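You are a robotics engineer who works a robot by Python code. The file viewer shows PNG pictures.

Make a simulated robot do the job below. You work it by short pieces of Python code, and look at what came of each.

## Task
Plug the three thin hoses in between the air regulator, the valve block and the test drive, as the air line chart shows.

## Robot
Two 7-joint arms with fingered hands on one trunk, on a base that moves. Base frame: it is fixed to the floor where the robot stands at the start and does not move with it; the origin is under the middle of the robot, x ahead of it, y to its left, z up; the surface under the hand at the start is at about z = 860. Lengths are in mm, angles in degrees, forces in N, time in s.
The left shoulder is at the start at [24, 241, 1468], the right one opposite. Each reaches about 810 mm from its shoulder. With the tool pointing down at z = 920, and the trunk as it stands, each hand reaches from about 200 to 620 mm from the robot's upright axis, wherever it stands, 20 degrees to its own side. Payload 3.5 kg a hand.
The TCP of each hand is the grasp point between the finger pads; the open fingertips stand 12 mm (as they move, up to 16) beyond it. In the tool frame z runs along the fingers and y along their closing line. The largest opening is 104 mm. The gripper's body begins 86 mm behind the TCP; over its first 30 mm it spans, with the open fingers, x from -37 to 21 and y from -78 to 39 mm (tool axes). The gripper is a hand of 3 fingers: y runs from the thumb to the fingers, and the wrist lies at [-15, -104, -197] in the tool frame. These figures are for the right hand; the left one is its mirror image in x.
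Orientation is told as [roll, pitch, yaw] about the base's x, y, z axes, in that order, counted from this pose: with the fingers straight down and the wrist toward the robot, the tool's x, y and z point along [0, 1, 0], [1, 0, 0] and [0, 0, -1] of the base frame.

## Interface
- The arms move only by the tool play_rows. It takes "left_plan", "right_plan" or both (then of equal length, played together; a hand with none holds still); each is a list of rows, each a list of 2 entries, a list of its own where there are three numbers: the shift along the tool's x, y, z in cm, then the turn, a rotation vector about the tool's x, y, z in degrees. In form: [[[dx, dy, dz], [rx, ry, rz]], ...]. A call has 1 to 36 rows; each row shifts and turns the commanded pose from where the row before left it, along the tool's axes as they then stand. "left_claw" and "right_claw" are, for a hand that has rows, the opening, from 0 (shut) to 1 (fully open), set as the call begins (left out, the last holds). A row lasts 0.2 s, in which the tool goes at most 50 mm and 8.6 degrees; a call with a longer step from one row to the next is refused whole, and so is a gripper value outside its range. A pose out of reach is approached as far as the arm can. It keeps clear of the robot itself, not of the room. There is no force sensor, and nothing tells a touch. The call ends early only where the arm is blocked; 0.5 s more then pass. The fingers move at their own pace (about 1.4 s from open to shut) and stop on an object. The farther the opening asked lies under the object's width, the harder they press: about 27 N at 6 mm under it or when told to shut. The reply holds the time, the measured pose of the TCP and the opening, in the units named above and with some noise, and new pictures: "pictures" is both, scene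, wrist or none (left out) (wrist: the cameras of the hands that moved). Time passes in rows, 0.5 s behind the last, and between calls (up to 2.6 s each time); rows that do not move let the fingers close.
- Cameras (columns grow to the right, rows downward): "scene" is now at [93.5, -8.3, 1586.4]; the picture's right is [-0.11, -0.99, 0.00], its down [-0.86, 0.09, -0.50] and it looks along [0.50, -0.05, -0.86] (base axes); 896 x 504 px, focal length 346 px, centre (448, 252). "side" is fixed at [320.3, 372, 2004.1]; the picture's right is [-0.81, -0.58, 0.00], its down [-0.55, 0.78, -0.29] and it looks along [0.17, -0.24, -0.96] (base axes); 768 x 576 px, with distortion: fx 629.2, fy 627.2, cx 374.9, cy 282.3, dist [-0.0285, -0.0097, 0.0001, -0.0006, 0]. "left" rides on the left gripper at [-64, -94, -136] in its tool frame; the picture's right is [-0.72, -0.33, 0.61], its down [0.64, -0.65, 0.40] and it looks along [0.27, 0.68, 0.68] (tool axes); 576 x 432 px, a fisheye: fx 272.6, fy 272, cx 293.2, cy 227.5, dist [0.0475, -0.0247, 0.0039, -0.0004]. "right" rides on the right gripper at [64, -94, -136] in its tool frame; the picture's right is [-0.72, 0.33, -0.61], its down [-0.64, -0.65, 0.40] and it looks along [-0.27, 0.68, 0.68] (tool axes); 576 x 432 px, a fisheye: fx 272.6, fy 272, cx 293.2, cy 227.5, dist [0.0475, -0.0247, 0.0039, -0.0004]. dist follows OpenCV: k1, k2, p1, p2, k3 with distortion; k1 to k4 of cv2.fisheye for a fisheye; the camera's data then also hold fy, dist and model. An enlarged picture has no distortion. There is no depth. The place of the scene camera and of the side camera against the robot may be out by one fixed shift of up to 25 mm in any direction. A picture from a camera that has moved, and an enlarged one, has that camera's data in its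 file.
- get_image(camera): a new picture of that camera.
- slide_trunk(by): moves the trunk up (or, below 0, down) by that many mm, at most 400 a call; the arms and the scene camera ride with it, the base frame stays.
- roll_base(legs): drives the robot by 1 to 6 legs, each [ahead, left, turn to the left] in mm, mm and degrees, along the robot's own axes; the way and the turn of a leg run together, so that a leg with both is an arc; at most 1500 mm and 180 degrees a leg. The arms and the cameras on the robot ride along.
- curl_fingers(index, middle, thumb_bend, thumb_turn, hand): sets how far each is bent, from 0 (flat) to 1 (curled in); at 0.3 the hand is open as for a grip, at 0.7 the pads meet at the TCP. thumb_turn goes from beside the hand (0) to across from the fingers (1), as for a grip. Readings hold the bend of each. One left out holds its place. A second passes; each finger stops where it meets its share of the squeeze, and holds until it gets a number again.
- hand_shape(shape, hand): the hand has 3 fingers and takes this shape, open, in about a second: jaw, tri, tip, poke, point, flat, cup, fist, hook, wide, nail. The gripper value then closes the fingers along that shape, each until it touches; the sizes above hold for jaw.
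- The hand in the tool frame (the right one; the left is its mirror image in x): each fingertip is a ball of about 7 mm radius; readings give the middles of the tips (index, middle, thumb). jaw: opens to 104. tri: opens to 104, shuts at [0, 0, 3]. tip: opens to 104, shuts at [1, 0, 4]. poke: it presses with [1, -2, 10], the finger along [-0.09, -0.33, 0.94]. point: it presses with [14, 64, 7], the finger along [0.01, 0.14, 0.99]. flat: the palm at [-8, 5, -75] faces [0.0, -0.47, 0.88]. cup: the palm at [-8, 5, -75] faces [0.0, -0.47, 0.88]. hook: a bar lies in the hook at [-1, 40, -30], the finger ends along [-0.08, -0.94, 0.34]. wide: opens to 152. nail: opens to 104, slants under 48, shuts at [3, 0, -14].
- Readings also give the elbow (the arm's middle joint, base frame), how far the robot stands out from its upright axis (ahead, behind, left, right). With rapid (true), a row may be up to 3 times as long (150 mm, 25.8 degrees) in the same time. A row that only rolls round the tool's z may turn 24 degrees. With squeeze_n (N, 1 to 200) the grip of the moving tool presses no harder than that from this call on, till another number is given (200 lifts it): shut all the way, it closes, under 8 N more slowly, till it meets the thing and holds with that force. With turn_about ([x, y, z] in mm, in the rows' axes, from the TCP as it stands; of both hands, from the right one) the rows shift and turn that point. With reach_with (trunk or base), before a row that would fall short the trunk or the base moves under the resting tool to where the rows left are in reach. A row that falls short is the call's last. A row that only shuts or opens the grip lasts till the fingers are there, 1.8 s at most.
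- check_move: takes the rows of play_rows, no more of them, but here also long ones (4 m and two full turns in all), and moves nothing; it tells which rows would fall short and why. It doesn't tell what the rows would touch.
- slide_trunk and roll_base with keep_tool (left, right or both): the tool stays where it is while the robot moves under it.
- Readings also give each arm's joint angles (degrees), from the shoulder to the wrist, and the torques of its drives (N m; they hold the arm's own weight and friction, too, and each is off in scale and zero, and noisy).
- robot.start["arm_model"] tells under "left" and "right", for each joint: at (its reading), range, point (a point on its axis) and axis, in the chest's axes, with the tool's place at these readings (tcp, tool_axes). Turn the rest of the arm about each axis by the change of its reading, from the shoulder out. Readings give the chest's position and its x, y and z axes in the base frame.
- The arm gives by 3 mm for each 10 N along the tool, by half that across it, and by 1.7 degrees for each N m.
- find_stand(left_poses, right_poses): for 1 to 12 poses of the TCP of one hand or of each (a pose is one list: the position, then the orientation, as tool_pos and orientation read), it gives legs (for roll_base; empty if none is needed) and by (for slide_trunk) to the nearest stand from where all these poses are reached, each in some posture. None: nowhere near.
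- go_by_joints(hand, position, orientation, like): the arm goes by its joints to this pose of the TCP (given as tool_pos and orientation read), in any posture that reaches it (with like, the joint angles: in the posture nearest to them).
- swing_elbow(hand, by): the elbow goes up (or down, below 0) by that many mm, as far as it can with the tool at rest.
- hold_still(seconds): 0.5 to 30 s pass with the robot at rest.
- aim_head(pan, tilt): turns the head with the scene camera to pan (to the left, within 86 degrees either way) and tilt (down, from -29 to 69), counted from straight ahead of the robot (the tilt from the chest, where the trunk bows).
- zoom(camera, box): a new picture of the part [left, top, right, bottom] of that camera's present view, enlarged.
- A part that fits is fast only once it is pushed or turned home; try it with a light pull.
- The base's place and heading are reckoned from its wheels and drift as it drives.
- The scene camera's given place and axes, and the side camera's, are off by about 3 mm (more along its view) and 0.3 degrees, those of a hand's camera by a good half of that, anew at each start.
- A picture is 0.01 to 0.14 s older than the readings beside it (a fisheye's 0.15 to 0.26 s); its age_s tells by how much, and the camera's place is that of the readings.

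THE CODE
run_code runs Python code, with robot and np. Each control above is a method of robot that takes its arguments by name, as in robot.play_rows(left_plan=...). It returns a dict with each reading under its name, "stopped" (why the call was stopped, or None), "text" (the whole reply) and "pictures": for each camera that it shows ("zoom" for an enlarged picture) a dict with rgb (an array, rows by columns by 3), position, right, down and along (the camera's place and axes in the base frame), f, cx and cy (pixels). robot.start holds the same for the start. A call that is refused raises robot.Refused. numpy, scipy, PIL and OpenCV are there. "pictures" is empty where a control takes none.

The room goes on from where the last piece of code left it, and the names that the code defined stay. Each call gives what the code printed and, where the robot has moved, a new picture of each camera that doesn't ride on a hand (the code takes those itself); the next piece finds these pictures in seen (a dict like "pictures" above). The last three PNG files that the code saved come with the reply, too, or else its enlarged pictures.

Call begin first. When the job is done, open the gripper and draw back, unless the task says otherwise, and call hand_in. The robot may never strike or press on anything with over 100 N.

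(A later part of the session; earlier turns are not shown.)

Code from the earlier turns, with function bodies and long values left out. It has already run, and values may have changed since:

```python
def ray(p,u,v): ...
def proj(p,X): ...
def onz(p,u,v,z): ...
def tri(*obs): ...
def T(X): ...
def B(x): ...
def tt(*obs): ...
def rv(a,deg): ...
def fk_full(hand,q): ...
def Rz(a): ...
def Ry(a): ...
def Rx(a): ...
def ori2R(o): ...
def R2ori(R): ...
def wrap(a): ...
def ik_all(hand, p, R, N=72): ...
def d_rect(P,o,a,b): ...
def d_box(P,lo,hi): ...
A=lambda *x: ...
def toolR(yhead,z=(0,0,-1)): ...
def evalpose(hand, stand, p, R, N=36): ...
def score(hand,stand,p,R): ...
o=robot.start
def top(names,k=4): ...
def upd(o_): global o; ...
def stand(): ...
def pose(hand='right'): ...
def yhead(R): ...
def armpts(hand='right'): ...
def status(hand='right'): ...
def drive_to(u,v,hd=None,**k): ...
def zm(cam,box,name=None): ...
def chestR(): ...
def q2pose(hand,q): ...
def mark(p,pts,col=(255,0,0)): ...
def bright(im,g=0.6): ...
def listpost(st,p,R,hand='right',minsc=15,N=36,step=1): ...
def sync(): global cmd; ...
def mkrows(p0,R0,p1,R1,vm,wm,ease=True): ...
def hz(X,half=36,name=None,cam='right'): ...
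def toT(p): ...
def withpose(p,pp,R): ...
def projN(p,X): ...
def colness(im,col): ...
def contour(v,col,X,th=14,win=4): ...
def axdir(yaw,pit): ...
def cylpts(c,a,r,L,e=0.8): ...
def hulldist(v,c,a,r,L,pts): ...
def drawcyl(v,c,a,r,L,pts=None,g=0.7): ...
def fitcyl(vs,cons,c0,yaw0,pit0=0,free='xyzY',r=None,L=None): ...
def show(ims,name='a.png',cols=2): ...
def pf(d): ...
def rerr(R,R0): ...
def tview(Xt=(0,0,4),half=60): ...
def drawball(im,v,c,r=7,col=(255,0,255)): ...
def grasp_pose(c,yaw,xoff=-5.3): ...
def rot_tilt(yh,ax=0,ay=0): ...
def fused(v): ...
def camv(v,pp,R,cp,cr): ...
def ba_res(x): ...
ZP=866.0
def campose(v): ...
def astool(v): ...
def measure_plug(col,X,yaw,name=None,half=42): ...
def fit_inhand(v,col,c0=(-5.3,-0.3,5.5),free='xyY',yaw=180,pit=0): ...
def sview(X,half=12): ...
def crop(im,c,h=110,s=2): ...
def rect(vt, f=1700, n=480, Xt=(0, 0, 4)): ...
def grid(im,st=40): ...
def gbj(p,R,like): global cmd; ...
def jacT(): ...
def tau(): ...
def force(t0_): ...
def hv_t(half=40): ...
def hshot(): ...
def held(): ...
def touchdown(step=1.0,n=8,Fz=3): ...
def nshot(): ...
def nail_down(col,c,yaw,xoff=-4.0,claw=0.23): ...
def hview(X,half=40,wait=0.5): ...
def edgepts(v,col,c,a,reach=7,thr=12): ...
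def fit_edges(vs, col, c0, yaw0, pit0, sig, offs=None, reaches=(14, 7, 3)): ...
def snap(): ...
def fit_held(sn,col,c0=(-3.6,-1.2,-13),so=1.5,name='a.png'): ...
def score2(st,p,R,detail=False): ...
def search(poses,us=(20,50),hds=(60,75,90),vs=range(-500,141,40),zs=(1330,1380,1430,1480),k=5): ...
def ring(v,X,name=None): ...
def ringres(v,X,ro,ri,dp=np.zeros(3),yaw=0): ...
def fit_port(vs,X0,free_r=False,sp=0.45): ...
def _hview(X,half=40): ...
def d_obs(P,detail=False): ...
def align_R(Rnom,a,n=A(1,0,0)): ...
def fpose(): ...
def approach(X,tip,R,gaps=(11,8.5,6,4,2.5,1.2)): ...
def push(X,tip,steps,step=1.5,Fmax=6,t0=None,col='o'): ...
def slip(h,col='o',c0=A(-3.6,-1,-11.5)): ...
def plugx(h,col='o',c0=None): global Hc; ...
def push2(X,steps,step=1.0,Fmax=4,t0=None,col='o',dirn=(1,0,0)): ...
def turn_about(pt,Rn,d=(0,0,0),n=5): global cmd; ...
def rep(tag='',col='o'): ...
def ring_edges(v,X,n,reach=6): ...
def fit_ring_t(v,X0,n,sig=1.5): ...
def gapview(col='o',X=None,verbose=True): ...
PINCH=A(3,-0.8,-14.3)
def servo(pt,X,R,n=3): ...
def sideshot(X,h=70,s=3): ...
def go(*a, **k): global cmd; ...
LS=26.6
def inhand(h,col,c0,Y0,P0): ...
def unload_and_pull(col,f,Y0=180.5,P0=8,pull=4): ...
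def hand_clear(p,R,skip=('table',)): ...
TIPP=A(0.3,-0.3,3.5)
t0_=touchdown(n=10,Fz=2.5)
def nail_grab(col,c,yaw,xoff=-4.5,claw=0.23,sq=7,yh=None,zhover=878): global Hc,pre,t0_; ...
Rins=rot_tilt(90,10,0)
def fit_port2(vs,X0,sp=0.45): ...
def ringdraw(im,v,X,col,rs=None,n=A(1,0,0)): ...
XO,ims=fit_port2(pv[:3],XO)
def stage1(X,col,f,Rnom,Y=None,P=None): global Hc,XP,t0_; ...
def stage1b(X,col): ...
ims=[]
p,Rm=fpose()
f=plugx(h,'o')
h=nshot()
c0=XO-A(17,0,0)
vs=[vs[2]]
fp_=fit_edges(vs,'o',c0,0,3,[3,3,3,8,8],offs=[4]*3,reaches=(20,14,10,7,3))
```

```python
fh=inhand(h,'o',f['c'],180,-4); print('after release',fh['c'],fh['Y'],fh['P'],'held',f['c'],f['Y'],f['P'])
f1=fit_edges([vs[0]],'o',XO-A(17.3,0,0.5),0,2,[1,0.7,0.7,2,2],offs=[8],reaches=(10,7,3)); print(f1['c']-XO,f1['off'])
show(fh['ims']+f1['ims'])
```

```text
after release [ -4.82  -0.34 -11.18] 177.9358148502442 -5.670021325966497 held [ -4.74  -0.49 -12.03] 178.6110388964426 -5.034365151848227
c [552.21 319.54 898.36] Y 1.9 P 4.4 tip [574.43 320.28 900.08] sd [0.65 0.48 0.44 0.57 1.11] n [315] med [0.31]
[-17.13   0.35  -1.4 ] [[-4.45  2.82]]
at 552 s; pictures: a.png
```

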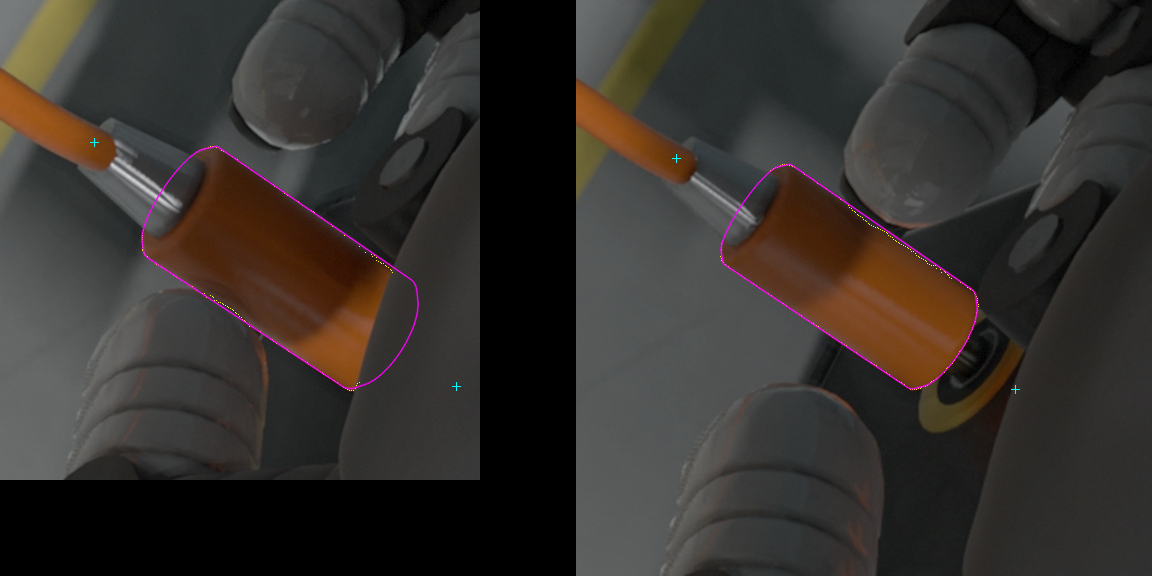

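```python
print(PINCH)
cP=XO+A(-17.1,-0.2,-1.1); aP=axdir(1.5,3.5)
Rp=rot_tilt(90,10,-8); Xc=cP-aP*(LS/2-3.5)
go(d=(0,0,14),vm=10,quiet=True)
go(Xc-Rp@PINCH+A(0,0,42),Rp,vm=10,wm=4,quiet=True); status()
e=servo(PINCH,Xc,Rp); print('err',e); t0_=tau()
h0=nshot(); p,Rm=fpose(); ct=Rm.T@(cP-p); at=Rm.T@aP; print('expected in hand',ct,at)
f0=inhand(h0,'o',ct,181,4); print(f0['c'],f0['Y'],f0['P'],'rear',f0['c']-f0['a']*(LS/2-3.5))
show(f0['ims']); status()
```

```text
[  3.   -0.8 -14.3]
right tcp [548.64 316.21 926.5 ] yhead 90.1 zax [ 14. -17. -98.] w 22.2 q [30.7, 64.0, -66.2, 86.3, 46.0, -33.0, 20.5] 
   elbow [ 548.91   17.87 1299.01] wrist [ 536.72  247.49 1139.29] clear up (78, 'chart') fore (77, 'chart') cam (38, 'rib') stand [  36.49   34.4    75.4  1428.9 ] t 554.3
err [-0.15  0.67  0.88]
expected in hand [ -6.89  -1.21 -12.58] [-1.    0.01  0.07]
[ -6.49  -0.65 -12.54] 178.94560605728816 3.600894547658244 rear [  3.29  -0.83 -13.15]
right tcp [546.73 317.92 885.2 ] yhead 90.1 zax [ 14. -17. -98.] w 22.2 q [29.2, 58.1, -67.1, 76.9, 45.4, -28.0, 18.2] 
   elbow [ 534.15   30.34 1273.64] wrist [ 536.71  247.93 1097.48] clear up (57, 'chart') fore (70, 'chart') cam (29, 'rib') stand [  36.49   34.4    75.4  1428.9 ] t 558.8
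at 559 s; pictures: scene, side, a.png
```

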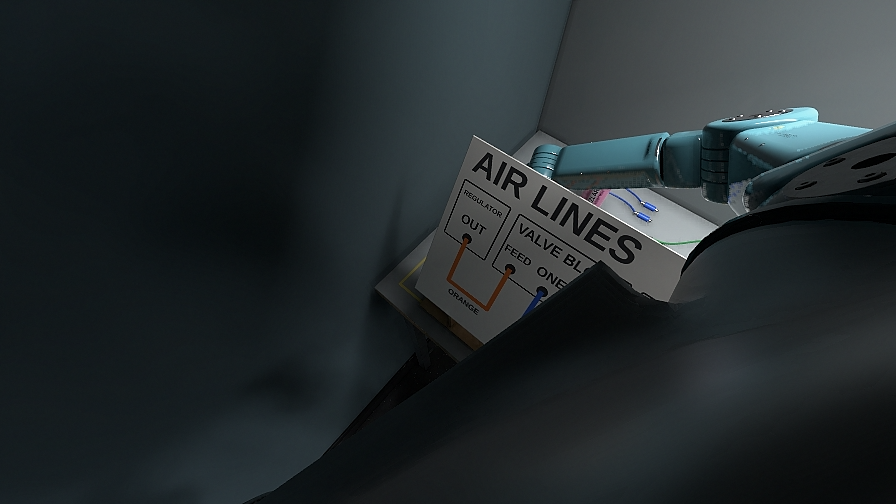

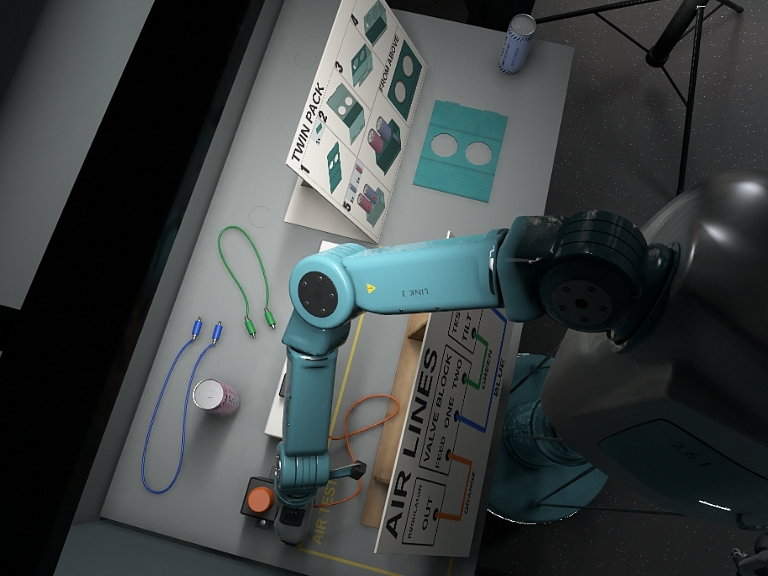

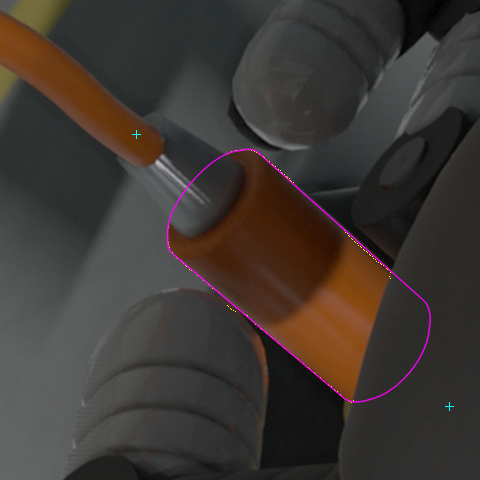

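```python
go(d=(0.1,0,-1.0),vm=3,quiet=True,hold=2); t0_=tau()
go(claw=0.0,squeeze_n=8,hold=6,quiet=True); print('w',o['right_gripper_width'],force(t0_))
p,Rm=fpose(); h1=nshot(); f1=inhand(h1,'o',f0['c']+A(0,0,-1),180.5,4); print(f1['c'],f1['Y'],f1['P'],'world c',p+Rm@f1['c']-XO,'a',Rm@f1['a'])
go(d=(0,0.3,1.6),vm=3,quiet=True,hold=1); print(force(t0_))
p,Rm=fpose(); h2=nshot(); f2=inhand(h2,'o',f1['c'],180.5,7); print(f2['c'],f2['Y'],f2['P'],'world c',p+Rm@f2['c']-XO,'a',Rm@f2['a'], 'front',p+Rm@(f2['c']+f2['a']*LS/2)-XO)
show(f1['ims']+f2['ims'])
```

```text
w 6.8 [ 1.99  0.87 -0.81]
[ -6.69   0.37 -12.89] 179.471245659195 4.094545676312851 world c [-17.12   0.62  -2.39] a [1.   0.02 0.06]
[ 2.    0.61 -2.13]
[ -6.87   0.48 -12.14] 179.58434614465213 6.681807084023562 world c [-17.11   0.8   -2.53] a [1.   0.01 0.02] front [-3.81  0.97 -2.29]
at 563 s; pictures: scene, side, a.png
```

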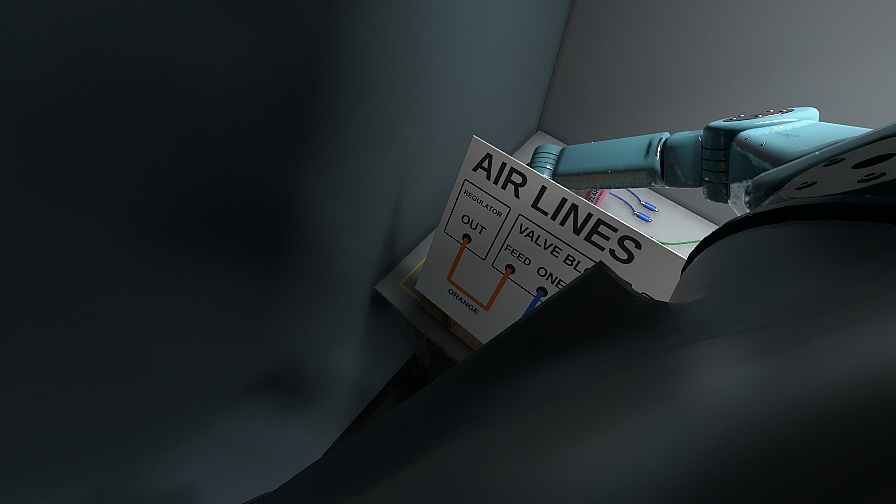

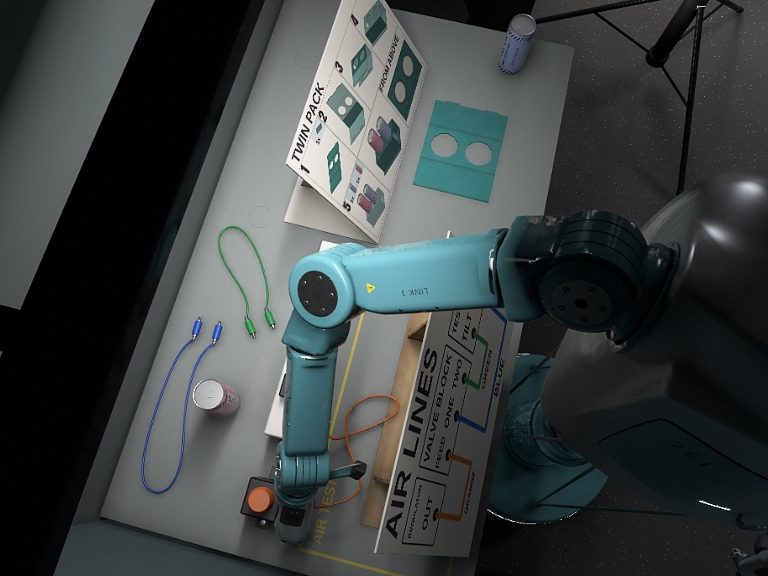

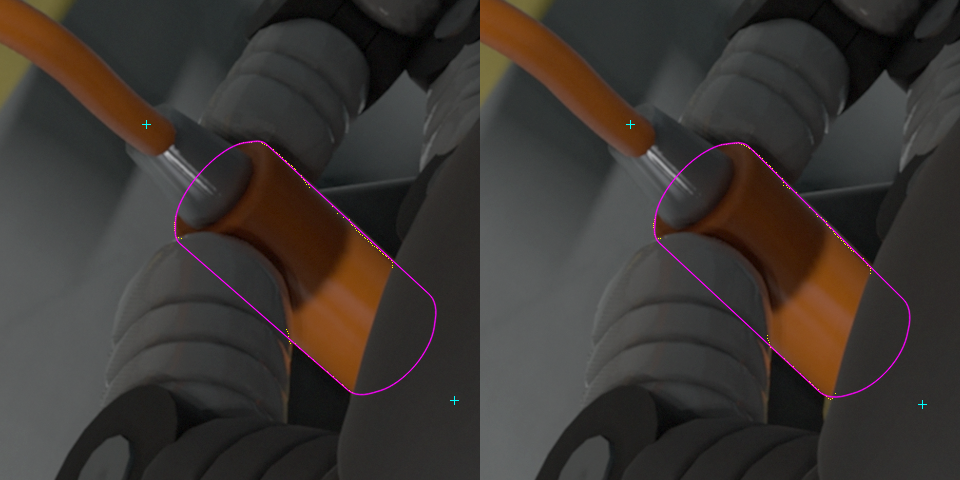

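```python
def final_push(col,f,X,n=10,step=2.5,Fstop=21,Y0=180,P0=7):
    go(claw=0.0,squeeze_n=200,hold=4,quiet=True); print('w',o['right_gripper_width'],force(t0_))
    out=[]; fr0=None
    for k in range(n):
        if k: go(d=(step,0,0),vm=3,quiet=True,lim=25)
        p,Rm=fpose(); h=nshot(); f=inhand(h,col,f['c'],Y0,P0); F=force(t0_); fr=p+Rm@(f['c']+f['a']*LS/2)-X; out.append(f['ims'][0])
        if fr0 is None: fr0=fr
        print('front',fr,'F',F,'c',f['c'],'Y %.1f P %.1f'%(f['Y'],f['P']),'w',o['right_gripper_width'])
        if F[0]<-Fstop+2 or o['right_gripper_width']<3 or f['c'][0]>0.5: break
    return f,out
f3,out=final_push('o',f2,XO)
show(out[::2][-4:]+[out[-1]],cols=3)
```

```text
w 6.1 [ 2.52  0.94 -1.73]
front [-3.67  1.21 -2.21] F [ 2.63  0.24 -0.72] c [ -7.02   0.92 -12.57] Y 180.9 P 8.0 w 6.1
front [-3.67  1.25 -1.28] F [-2.49  0.24 -0.51] c [ -6.27   0.52 -12.78] Y 182.1 P 8.6 w 6.1
front [-3.44  2.42 -1.73] F [-6.01  0.31 -1.27] c [ -5.68   0.43 -12.92] Y 182.2 P 8.8 w 6.1
front [-3.28  0.97 -1.2 ] F [-9.08  1.81 -3.32] c [ -5.23   0.23 -13.09] Y 182.7 P 9.1 w 5.9
front [-3.    2.38 -0.41] F [-11.72   0.12  -1.33] c [ -5.08   0.05 -13.43] Y 182.2 P 8.8 w 5.9
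front [ 0.25  1.02 -1.11] F [-9.63  1.15 -3.21] c [ -5.02  -0.26 -13.92] Y 181.7 P 8.1 w 5.9
front [ 1.11  2.6  -1.71] F [-13.08   0.69  -2.27] c [ -4.63  -0.29 -14.03] Y 180.9 P 8.8 w 5.9
front [ 1.06  2.65 -1.8 ] F [-15.96   0.27  -3.7 ] c [ -4.24  -0.53 -14.18] Y 181.1 P 8.6 w 5.8
front [ 0.78  1.77 -1.73] F [-19.82  -1.12  -4.06] c [ -3.13  -0.97 -14.58] Y 181.3 P 8.8 w 5.8
at 573 s; pictures: scene, side, a.png
```

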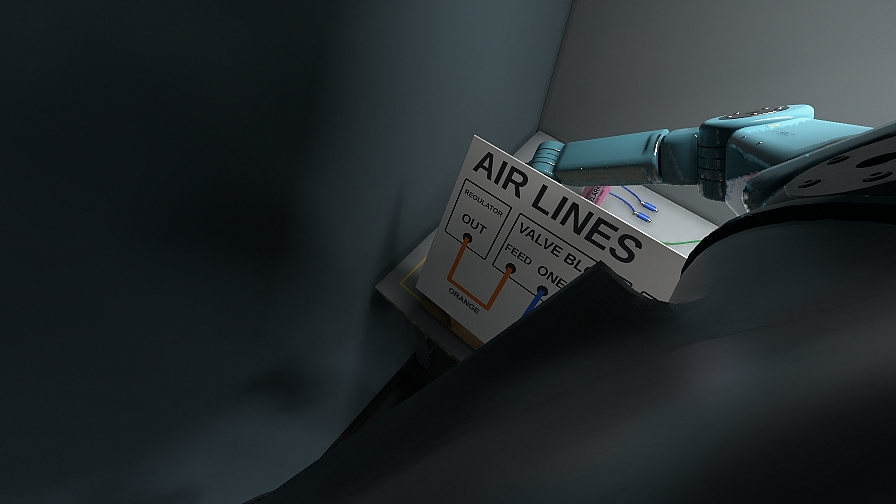

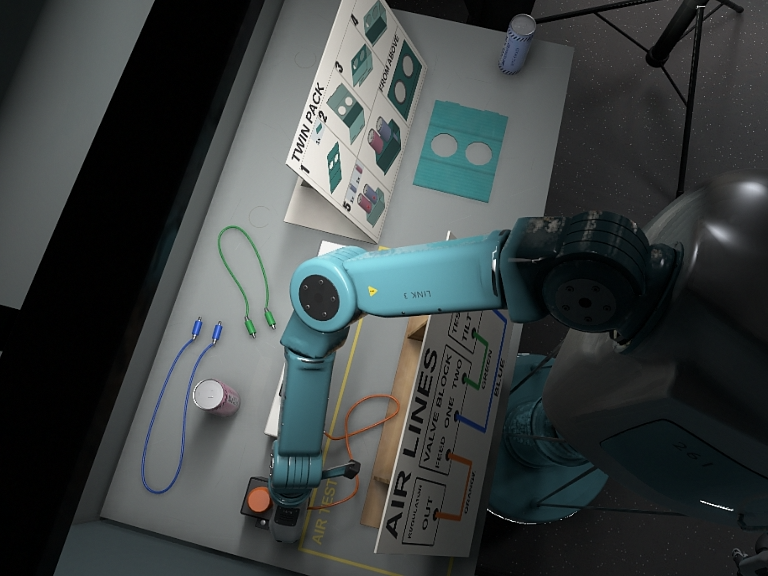

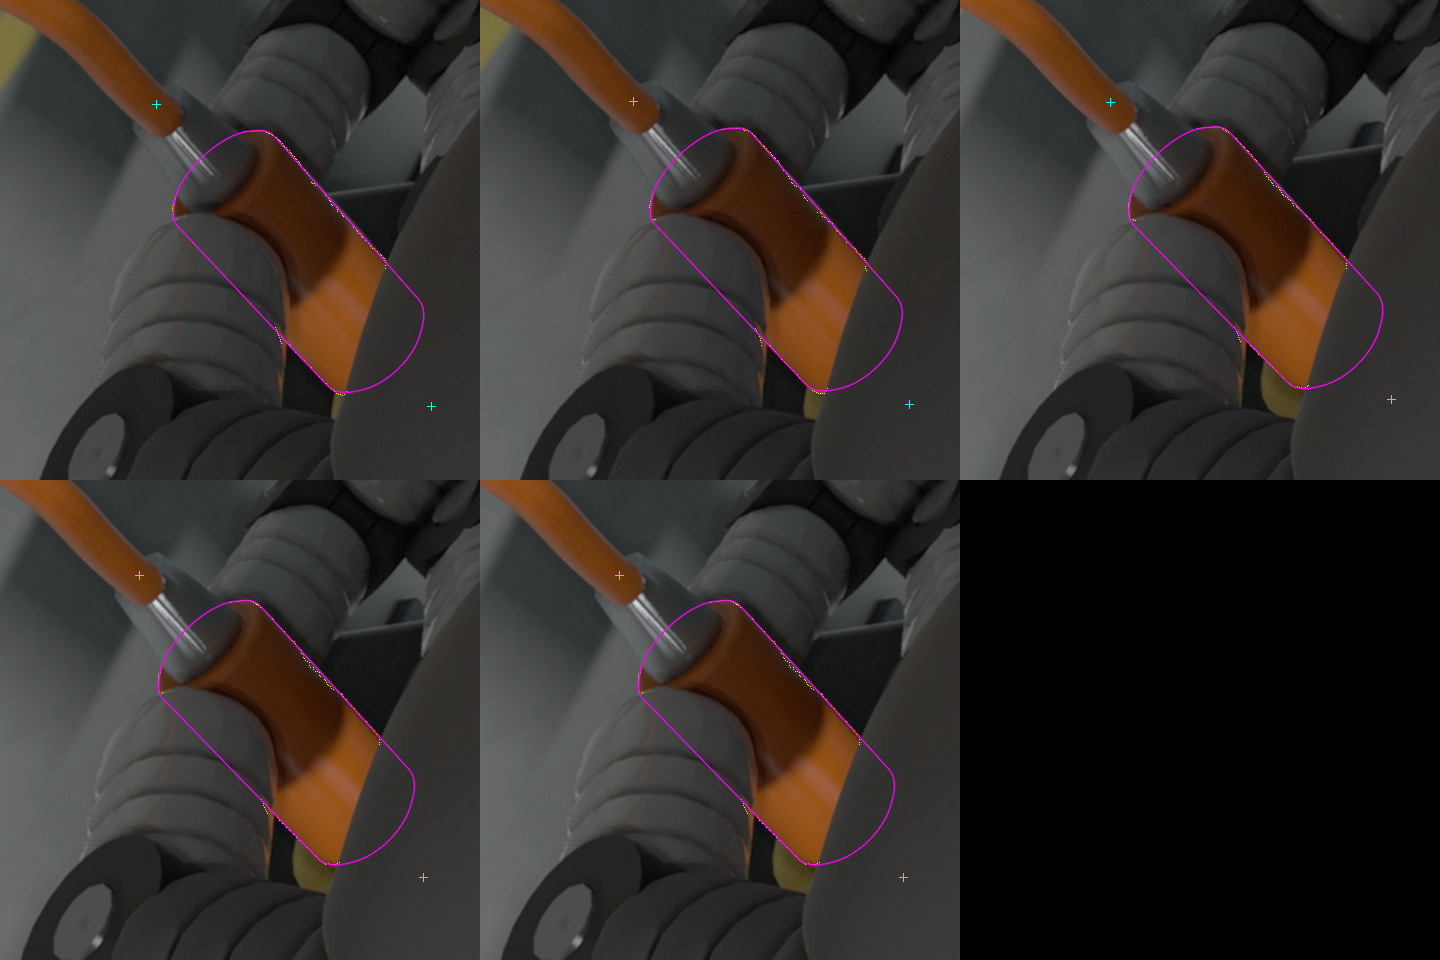

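```python
unload_and_pull('o',f3,181,8,pull=6)
go(d=(1.2,0,0),vm=3,quiet=True,lim=25)
go(claw=0.22,hold=5,quiet=True); go(d=(-4,0,0),vm=4,quiet=True); go(d=(0,0,40),vm=8,quiet=True)
go((543,298,920),Rins,vm=10,wm=4,quiet=True)
v=hview(XO-A(13,0,0),40); fv=fit_edges([v],'o',XO-A(12.8,0,0),0,0,[2,0.5,0.5,1,1],offs=[8],reaches=(14,10,7,3)); print('front',fv['c']+fv['a']*LS/2-XO)
go((540,250,970),vm=15,quiet=True)
show([fv['ims'][0],sideshot(XO-A(15,0,0),96,3)]); status()
```

```text
pull [ 6.81  1.07 -2.09] front [ 1.24  0.64 -0.84]
[ 1.18 -0.56  0.81]
c [557.92 319.56 899.27] Y -1.3 P -0.4 tip [580.21 319.04 899.11] sd [0.82 0.42 0.43 0.48 0.85] n [281] med [0.47]
front [ 1.87  0.06 -0.58]
right tcp [539.97 248.   970.9 ] yhead 89.9 zax [ -0. -18. -98.] w 24.8 q [27.2, 80.5, -68.4, 100.9, 58.2, -25.7, 20.5] 
   elbow [ 569.69  -33.09 1363.91] wrist [ 555.33  180.45 1183.44] clear up (123, 'chart') fore (92, 'chart') cam (72, 'chart') stand [  36.49   34.4    75.4  1427.8 ] t 585.9
at 586 s; pictures: scene, side, a.png
```

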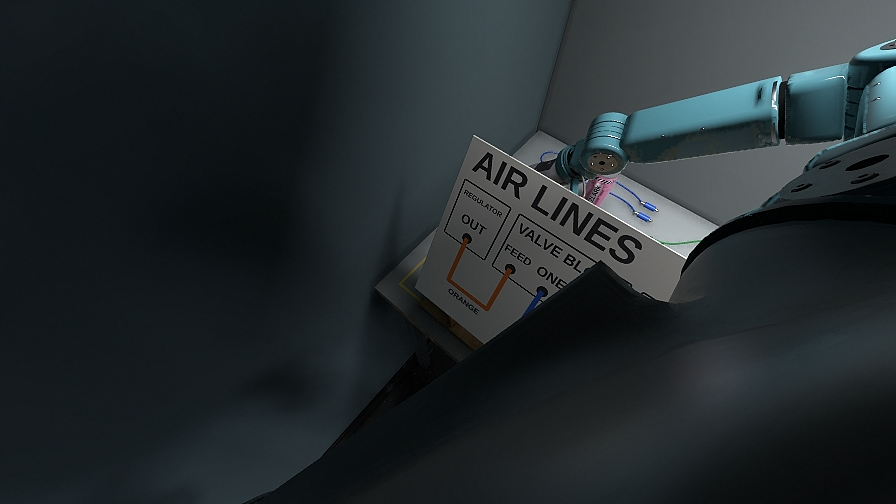

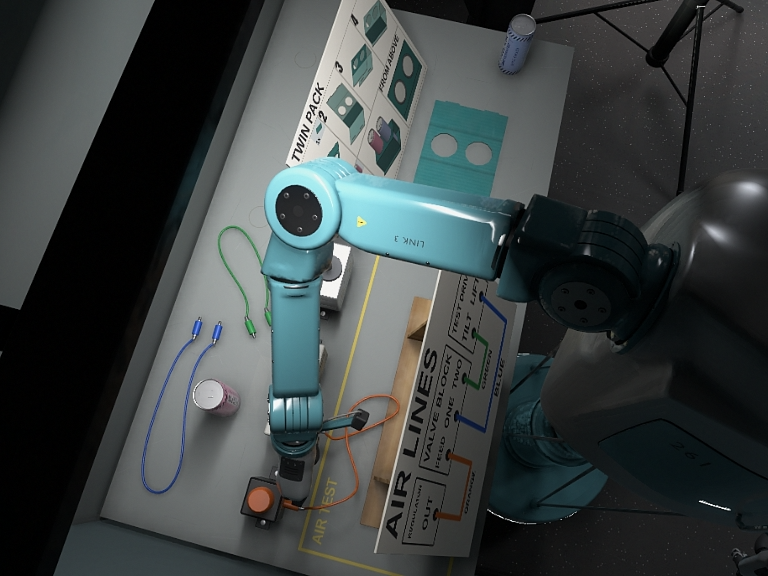

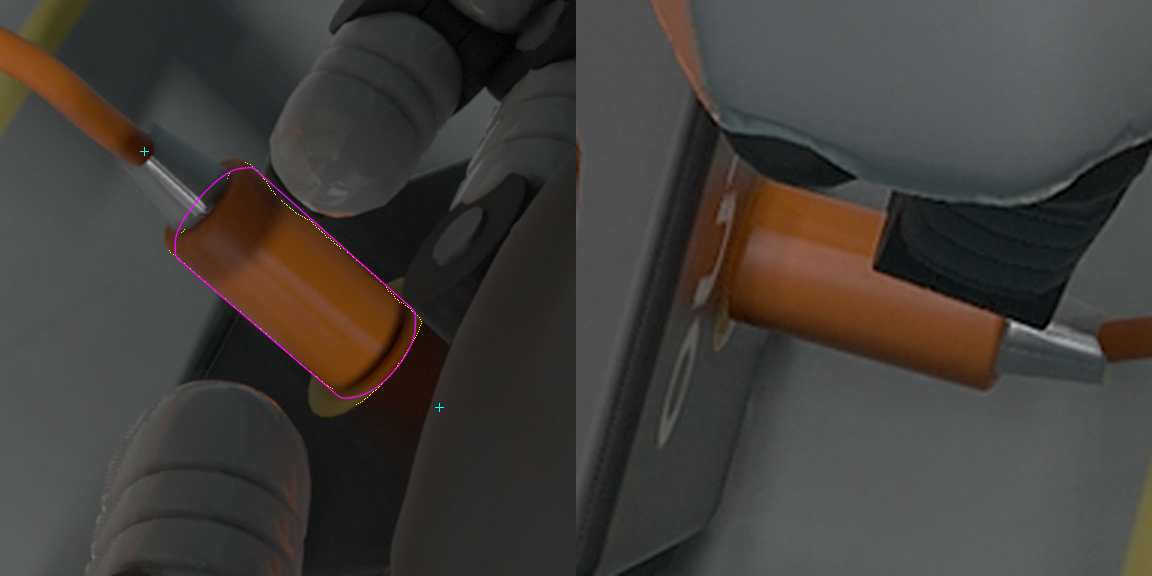

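```python
Rt=rot_tilt(-2,0,18)
print(hand_clear.__doc__)
P_b=[((819,60,872),Rt),((832,-30,872),toolR(0)),((832,-30,853),toolR(0)),((800,-60,1000),toolR(20))]
search(P_b,us=(36,),hds=(60,75),vs=range(-400,41,40),zs=(1380,1430),k=4)
print('LIFT')
P_l=[((545,-117,886),Rins),((545,-117,886),rot_tilt(90,10,-8)),((540,-117,970),toolR(90))]
search(P_l,us=(36,),hds=(60,75),vs=range(-440,41,40),zs=(1380,1430),k=6)
```

```text
None
36 (36, -80, 75, 1380)
      (array([ 27.,  67., -77.,  46.,  35., -14., 119.]), array([ 549., -122., 1254.]), 38, 44)
      (array([ 27.,  71., -81.,  46.,  53., -22.,  94.]), array([ 556., -136., 1270.]), 52, 44)
      (array([  38.,   66., -106.,   39.,   63.,  -15.,   97.]), array([ 550., -109., 1257.]), 39, 37)
      (array([ 74.,  31., 118.,  84., -38., -59., -83.]), array([ 506.,   55., 1301.]), 45, 29)
35 (36, -120, 75, 1380)
      (array([ 38.,  61., -88.,  39.,  47., -15., 112.]), array([ 543., -127., 1246.]), 37, 37)
      (array([ 38.,  66., -93.,  42.,  59., -24.,  91.]), array([ 553., -145., 1264.]), 55, 40)
      (array([  43.,   60., -113.,   32.,   76.,  -17.,   88.]), array([ 542., -119., 1246.]), 35, 30)
      (array([-48.,  64.,  36.,  83.,  47., -44.,  48.]), array([ 525., -303., 1286.]), 45, 18)
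33 (36, -40, 75, 1380)
      (array([  6.,  68., -48.,  50.,  33., -15., 111.]), array([ 545., -122., 1250.]), 33, 48)
      (array([ 10.,  74., -64.,  49.,  48., -20.,  94.]), array([ 554., -125., 1274.]), 50, 47)
      (array([ 20.,  70., -81.,  42.,  53., -16.,  96.]), array([ 550., -105., 1258.]), 39, 40)
      (array([ 146.,   69.,  125.,   83.,  -53.,  -18., -147.]), array([ 570.,  -99., 1441.]), 45, 22)
32 (36, 0, 75, 1380)
      (array([  47.,   72., -127.,   52.,  -32.,  -13., -146.]), array([ 562.,  -47., 1289.]), 61, 20)
      (array([ -8.,  74., -45.,  50.,  47., -18.,  92.]), array([ 549., -111., 1275.]), 49, 48)
      (array([ -1.,  70., -52.,  43.,  51., -15.,  87.]), array([ 543.,  -99., 1254.]), 34, 41)
      (array([-51.,  46.,  55.,  82.,  54., -47.,  18.]), array([ 462., -237., 1245.]), 45, 15)
LIFT
33 (36, -440, 60, 1380)
      (array([  74.,   29., -128.,   51.,  126.,  -20.,  -25.]), array([ 493., -382., 1286.]), 33, 19)
      (array([  69.,   33., -114.,   59.,   77.,  -24.,    8.]), array([ 500., -402., 1273.]), 58, 33)
      (array([ 60.,  49., -83.,  77.,  73., -33.,   1.]), array([ 530., -480., 1271.]), 71, 64)
33 (36, -440, 60, 1430)
      (array([  63.,   20., -125.,   30.,  146.,  -24.,  -47.]), array([ 452., -368., 1281.]), 33, 18)
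      (array([ 55.,  27., -95.,  43.,  79., -26., -11.]), array([ 465., -399., 1267.]), 58, 41)
      (array([ 49.,  43., -73.,  68.,  72., -32.,  -8.]), array([ 508., -473., 1279.]), 71, 66)
33 (36, -400, 60, 1380)
      (array([  76.,   37., -130.,   64.,  111.,  -15.,  -12.]), array([ 517., -374., 1300.]), 33, 17)
      (array([  69.,   41., -113.,   70.,   65.,  -24.,   18.]), array([ 520., -398., 1280.]), 58, 34)
      (array([ 54.,  56., -79.,  86.,  69., -33.,   3.]), array([ 536., -481., 1271.]), 71, 58)
33 (36, -400, 60, 1430)
      (array([  66.,   31., -126.,   49.,  130.,  -15.,  -34.]), array([ 491., -362., 1304.]), 33, 21)
      (array([ 53.,  36., -93.,  57.,  65., -26.,   2.]), array([ 492., -402., 1271.]), 58, 54)
      (array([ 42.,  49., -67.,  77.,  67., -32.,  -6.]), array([ 514., -476., 1277.]), 71, 67)
33 (36, -320, 60, 1380)
      (array([  71.,   54., -120.,   81.,   78.,  -17.,    8.]), array([ 543., -378., 1301.]), 33, 27)
      (array([  65.,   55., -110.,   87.,   48.,  -25.,   28.]), array([ 541., -391., 1288.]), 58, 37)
      (array([ 46.,  69., -77.,  99.,  66., -28.,   5.]), array([ 540., -471., 1293.]), 71, 45)
33 (36, -320, 60, 1430)
      (array([  61.,   48., -114.,   69.,   87.,  -14.,   -4.]), array([ 527., -363., 1312.]), 33, 33)
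      (array([ 49.,  50., -95.,  76.,  49., -24.,  18.]), array([ 520., -391., 1288.]), 58, 52)
      (array([ 30.,  62., -60.,  91.,  65., -29.,  -4.]), array([ 521., -469., 1294.]), 71, 53)
at 586 s; pictures: none, as the robot has not moved
```

```python
go((560,250,1030),toolR(90),vm=20,quiet=True)
drive_to(36,-80); sync(); status()
upd(robot.slide_trunk(by=1385-stand()[3])); sync(); status()
go((600,110,1030),toolR(75),vm=20,quiet=True); status()
go((700,50,1020),toolR(45),vm=20,quiet=True); status()
```

```text
right tcp [ 560.94  134.42 1030.8 ] yhead 89.9 zax [   0.   -0. -100.] w 24.8 q [25.4, 92.2, -67.7, 107.6, 57.0, -12.4, 24.6] 
   elbow [ 570.91 -175.9  1417.99] wrist [ 575.06   29.76 1228.09] clear up (156, 'chart') fore (111, 'chart') cam (67, 'chart') stand [  35.38  -83.24   75.5  1427.3 ] t 589.1
right tcp [561.12 133.49 990.1 ] yhead 89.9 zax [   0.   -0. -100.] w 24.8 q [10.0, 93.0, -53.1, 108.1, 52.5, -11.1, 29.7] 
   elbow [ 573.92 -172.16 1382.07] wrist [ 576.12   28.51 1186.85] clear up (118, 'chart') fore (111, 'chart') cam (88, 'chart') stand [  35.4   -83.46   75.5  1387.1 ] t 590.3
right tcp [ 599.24  110.69 1027.  ] yhead 75.0 zax [  -0.    0. -100.] w 24.8 q [22.2, 101.7, -65.4, 112.5, 33.9, -13.7, 62.2] 
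   elbow [ 567.49 -190.27 1424.04] wrist [ 587.7     5.12 1224.55] clear up (136, 'chart') fore (123, 'chart') cam (84, 'chart') stand [  35.4   -83.46   75.5  1387.  ] t 591.8
right tcp [ 700.47   50.72 1018.7 ] yhead 44.9 zax [  -1.    0. -100.] w 24.8 q [34.5, 103.2, -81.2, 102.7, 27.5, -19.3, 88.6] 
   elbow [ 562.64 -207.07 1423.54] wrist [ 638.02  -35.3  1215.71] clear up (137, 'chart') fore (129, 'twinB') cam (158, 'chart') stand [  35.4   -83.46   75.5  1387.  ] t 594.4
at 594 s; pictures: scene, side
```

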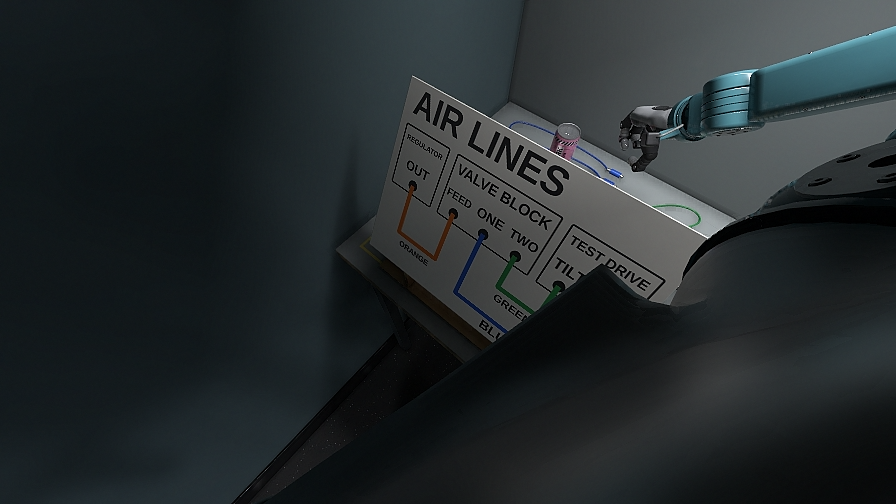

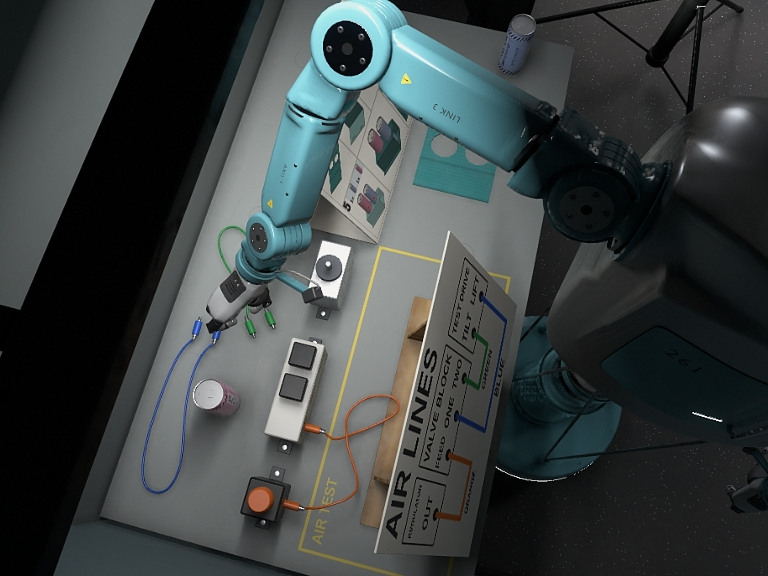

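```python
upd(robot.hand_shape(shape='tip',hand='right')); print(o['right_fingertips'])
Rt=rot_tilt(-2,0,18)
go((770,35,985),rot_tilt(15,0,10),vm=20,quiet=True,claw=0.3); status()
go((817,40,935),Rt,vm=15,quiet=True); status(); print(o['right_fingertips'])
d1=measure_plug('b',(819,58,ZP),-92)
v=hview((800,40,ZP),110)
show([d1['im'],v['rgb']])
```

```text
[[0.4, 53.1, 4.1], [-8.0, -3.8, -48.0], [-0.5, -58.0, 1.6]]
right tcp [769.58  34.72 984.5 ] yhead 14.9 zax [ -5.  17. -98.] w 31.6 q [39.6, 94.9, -88.6, 85.8, 30.3, -20.9, 113.5] 
   elbow [ 570.61 -187.42 1384.72] wrist [ 683.37  -39.01 1175.82] clear up (121, 'chart') fore (98, 'twinB') cam (144, 'can') stand [  35.4   -83.46   75.5  1387.  ] t 597.2
right tcp [816.96  40.61 933.9 ] yhead -2.2 zax [  1.  31. -95.] w 31.1 q [36.4, 82.2, -90.2, 66.1, 24.4, -17.8, 138.4] 
   elbow [ 572.06 -149.43 1329.49] wrist [ 710.2   -32.61 1115.83] clear up (90, 'chart') fore (79, 'twinB') cam (98, 'can') stand [  35.4   -83.46   75.5  1387.  ] t 598.8
[[0.1, 22.4, 5.0], [-9.5, -4.8, -47.2], [-0.1, -23.1, 2.7]]
plug [819.21  65.05 866.  ] -87.8 med 0.8
at 600 s; pictures: scene, side, a.png
```

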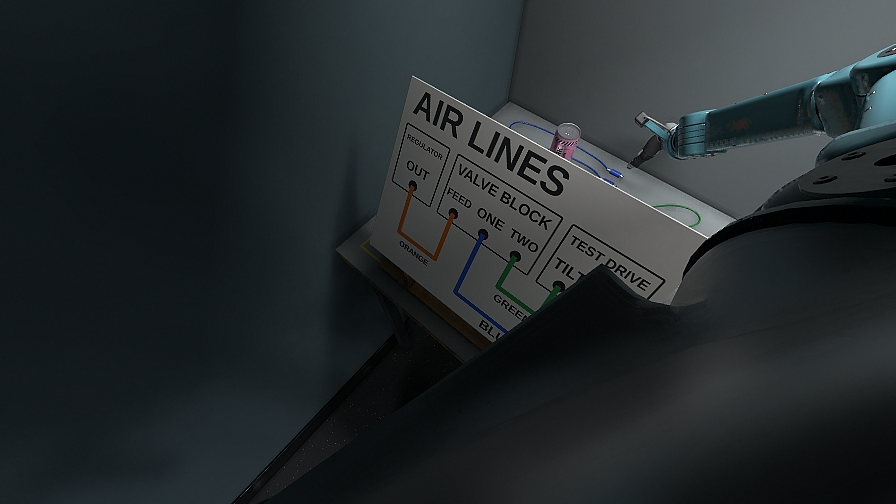

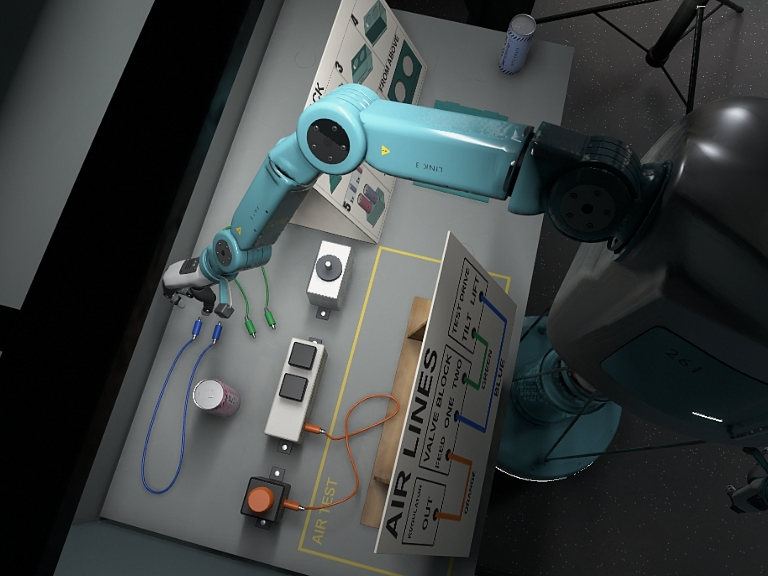

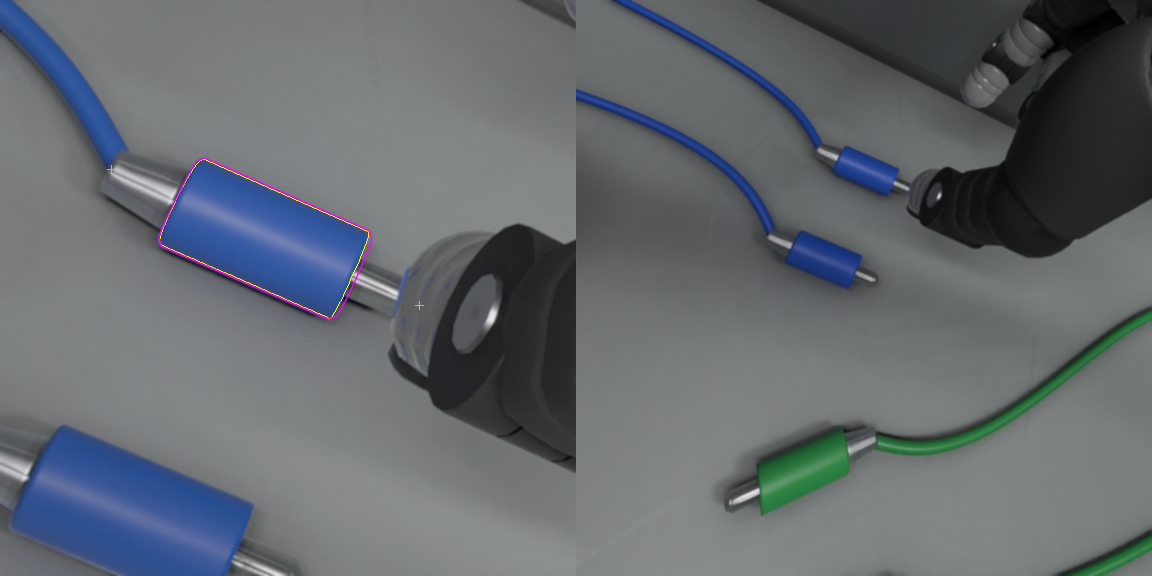

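```python
print([j['range'] for j in robot.start['arm_model']['right']['joints']] if 'joints' in robot.start['arm_model']['right'] else robot.start['arm_model']['right'].keys())
vs=[d1['v']]
Rt=rot_tilt(0,0,16)
go((817,40,900),Rt,vm=10,quiet=True,claw=0.25); vs.append(hview(d1['c'],42)); status()
go((819,58,900),Rt,vm=10,quiet=True); vs.append(hview(d1['c'],42)); status()
f=fit_edges(vs,'b',d1['c'],-88,0,[5,5,5,8,0.3],offs=[3]*3,reaches=(14,10,7,3))
show(f['ims'],cols=3)
```

```text
dict_keys(['at', 'range', 'point', 'axis', 'slides', 'tcp', 'tool_axes'])
right tcp [817.68  39.15 899.4 ] yhead -0.2 zax [  0.  28. -96.] w 22.8 q [34.0, 75.7, -90.2, 56.9, 23.8, -14.7, 137.3] 
   elbow [ 566.42 -132.21 1300.07] wrist [ 713.37  -29.82 1084.88] clear up (72, 'chart') fore (74, 'twinB') cam (76, 'can') stand [  35.4   -83.46   75.5  1387.  ] t 601.7
right tcp [818.95  58.94 898.2 ] yhead 0.1 zax [ -0.  28. -96.] w 22.8 q [38.1, 73.4, -93.1, 54.1, 30.4, -14.6, 130.4] 
   elbow [ 565.12 -119.89 1294.23] wrist [ 715.74  -12.44 1084.1 ] clear up (67, 'chart') fore (88, 'twinB') cam (59, 'can') stand [  35.4   -83.46   75.5  1387.  ] t 603.3
c [821.07  65.15 861.74] Y -87.8 P 0.1 tip [821.93  42.87 861.8 ] sd [0.19 0.22 0.29 0.17 0.27] n [281, 329, 215] med [0.09, 0.18, 0.14]
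at 603 s; pictures: scene, side, a.png
```

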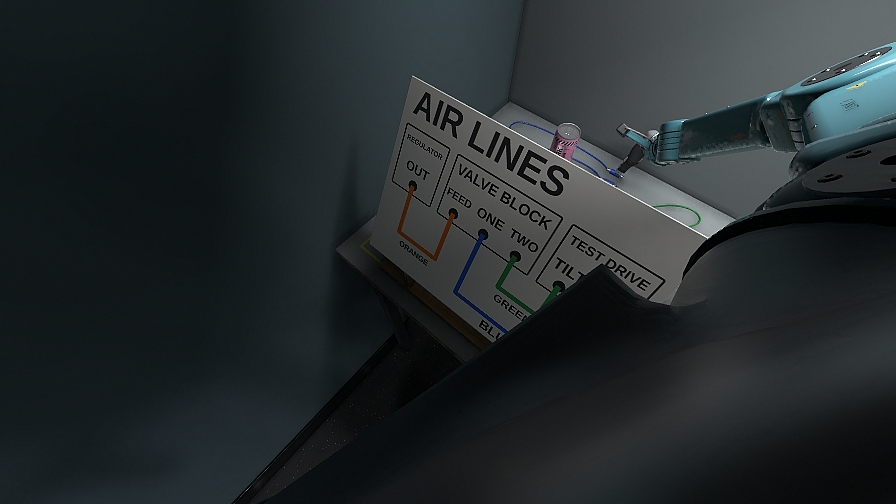

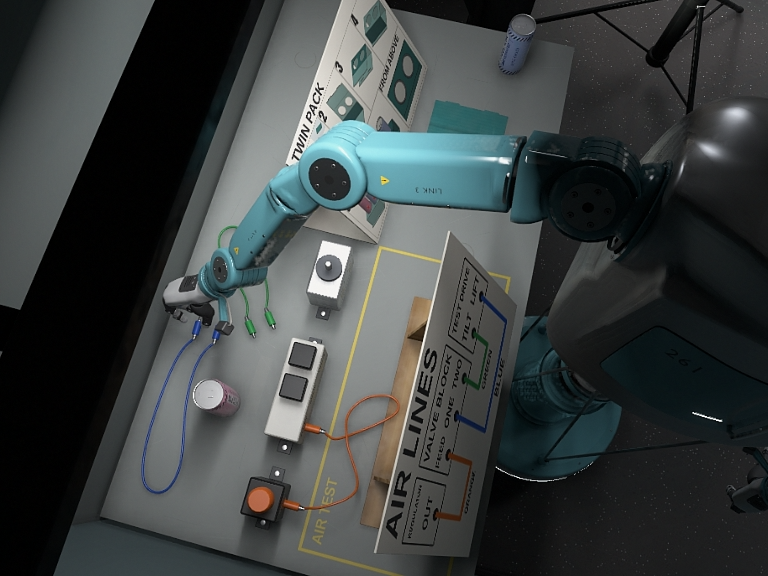

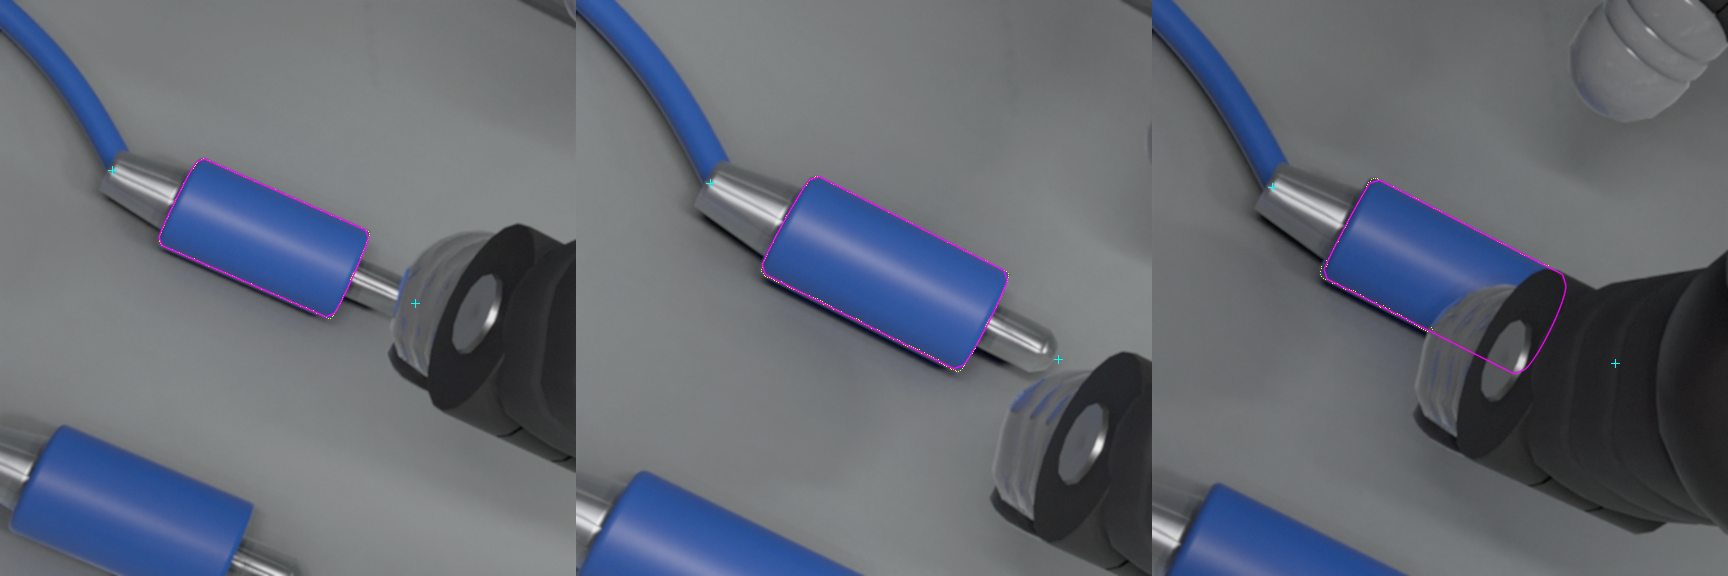

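```python
Rt=rot_tilt(2,0,16)
cb=A(820,65,ZP)
gp=cb-Rt@TIPP
go((gp[0],gp[1],886),Rt,vm=6,quiet=True); status()
go((gp[0],gp[1],877),Rt,vm=4,quiet=True,hold=2); h0=tview((0,0,4),50)
t0_=touchdown(n=9); status()
v=hview(cb,42)
f=fit_edges([v],'b',cb,-88,0,[5,5,0.3,8,0.3],reaches=(14,10,7,3)); p,Rm=v['fp']; print('in hand',Rm.T@(f['c']-p),o['right_fingertips'])
show([h0['rgb']]+f['ims'])
```

```text
right tcp [820.    64.65 886.4 ] yhead 2.2 zax [ -1.  28. -96.] w 22.8 q [38.0, 69.4, -94.6, 47.6, 32.4, -10.5, 128.1] 
   elbow [ 559.48 -107.34 1278.16] wrist [ 719.15   -9.14 1070.21] clear up (56, 'chart') fore (90, 'twinB') cam (51, 'can') stand [  35.4   -83.46   75.5  1387.  ] t 604.3
  876.0 [819.72  64.76 875.3 ] [-0.37  0.09  2.54]
  875.0 [819.38  65.   875.  ] [-1.63 -0.39  3.46]
right tcp [819.38  65.   875.  ] yhead 2.2 zax [ -1.  28. -96.] w 22.8 q [36.8, 66.6, -94.5, 43.3, 33.0, -8.8, 128.1] 
   elbow [ 554.2  -100.48 1265.86] wrist [ 718.86   -8.77 1058.83] clear up (47, 'chart') fore (91, 'twinB') cam (45, 'can') stand [  35.4   -83.46   75.5  1387.  ] t 606.7
c [819.35  64.15 865.78] Y -87.9 P 0.1 tip [820.17  41.86 865.83] sd [0.16 0.05 0.25 0.24 0.29] n [257] med [0.21]
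in hand [-2.51 -0.12  7.98] [[-0.8, 20.5, 3.6], [-9.5, -4.8, -47.2], [-0.1, -21.0, 2.7]]
at 607 s; pictures: scene, side, a.png
```

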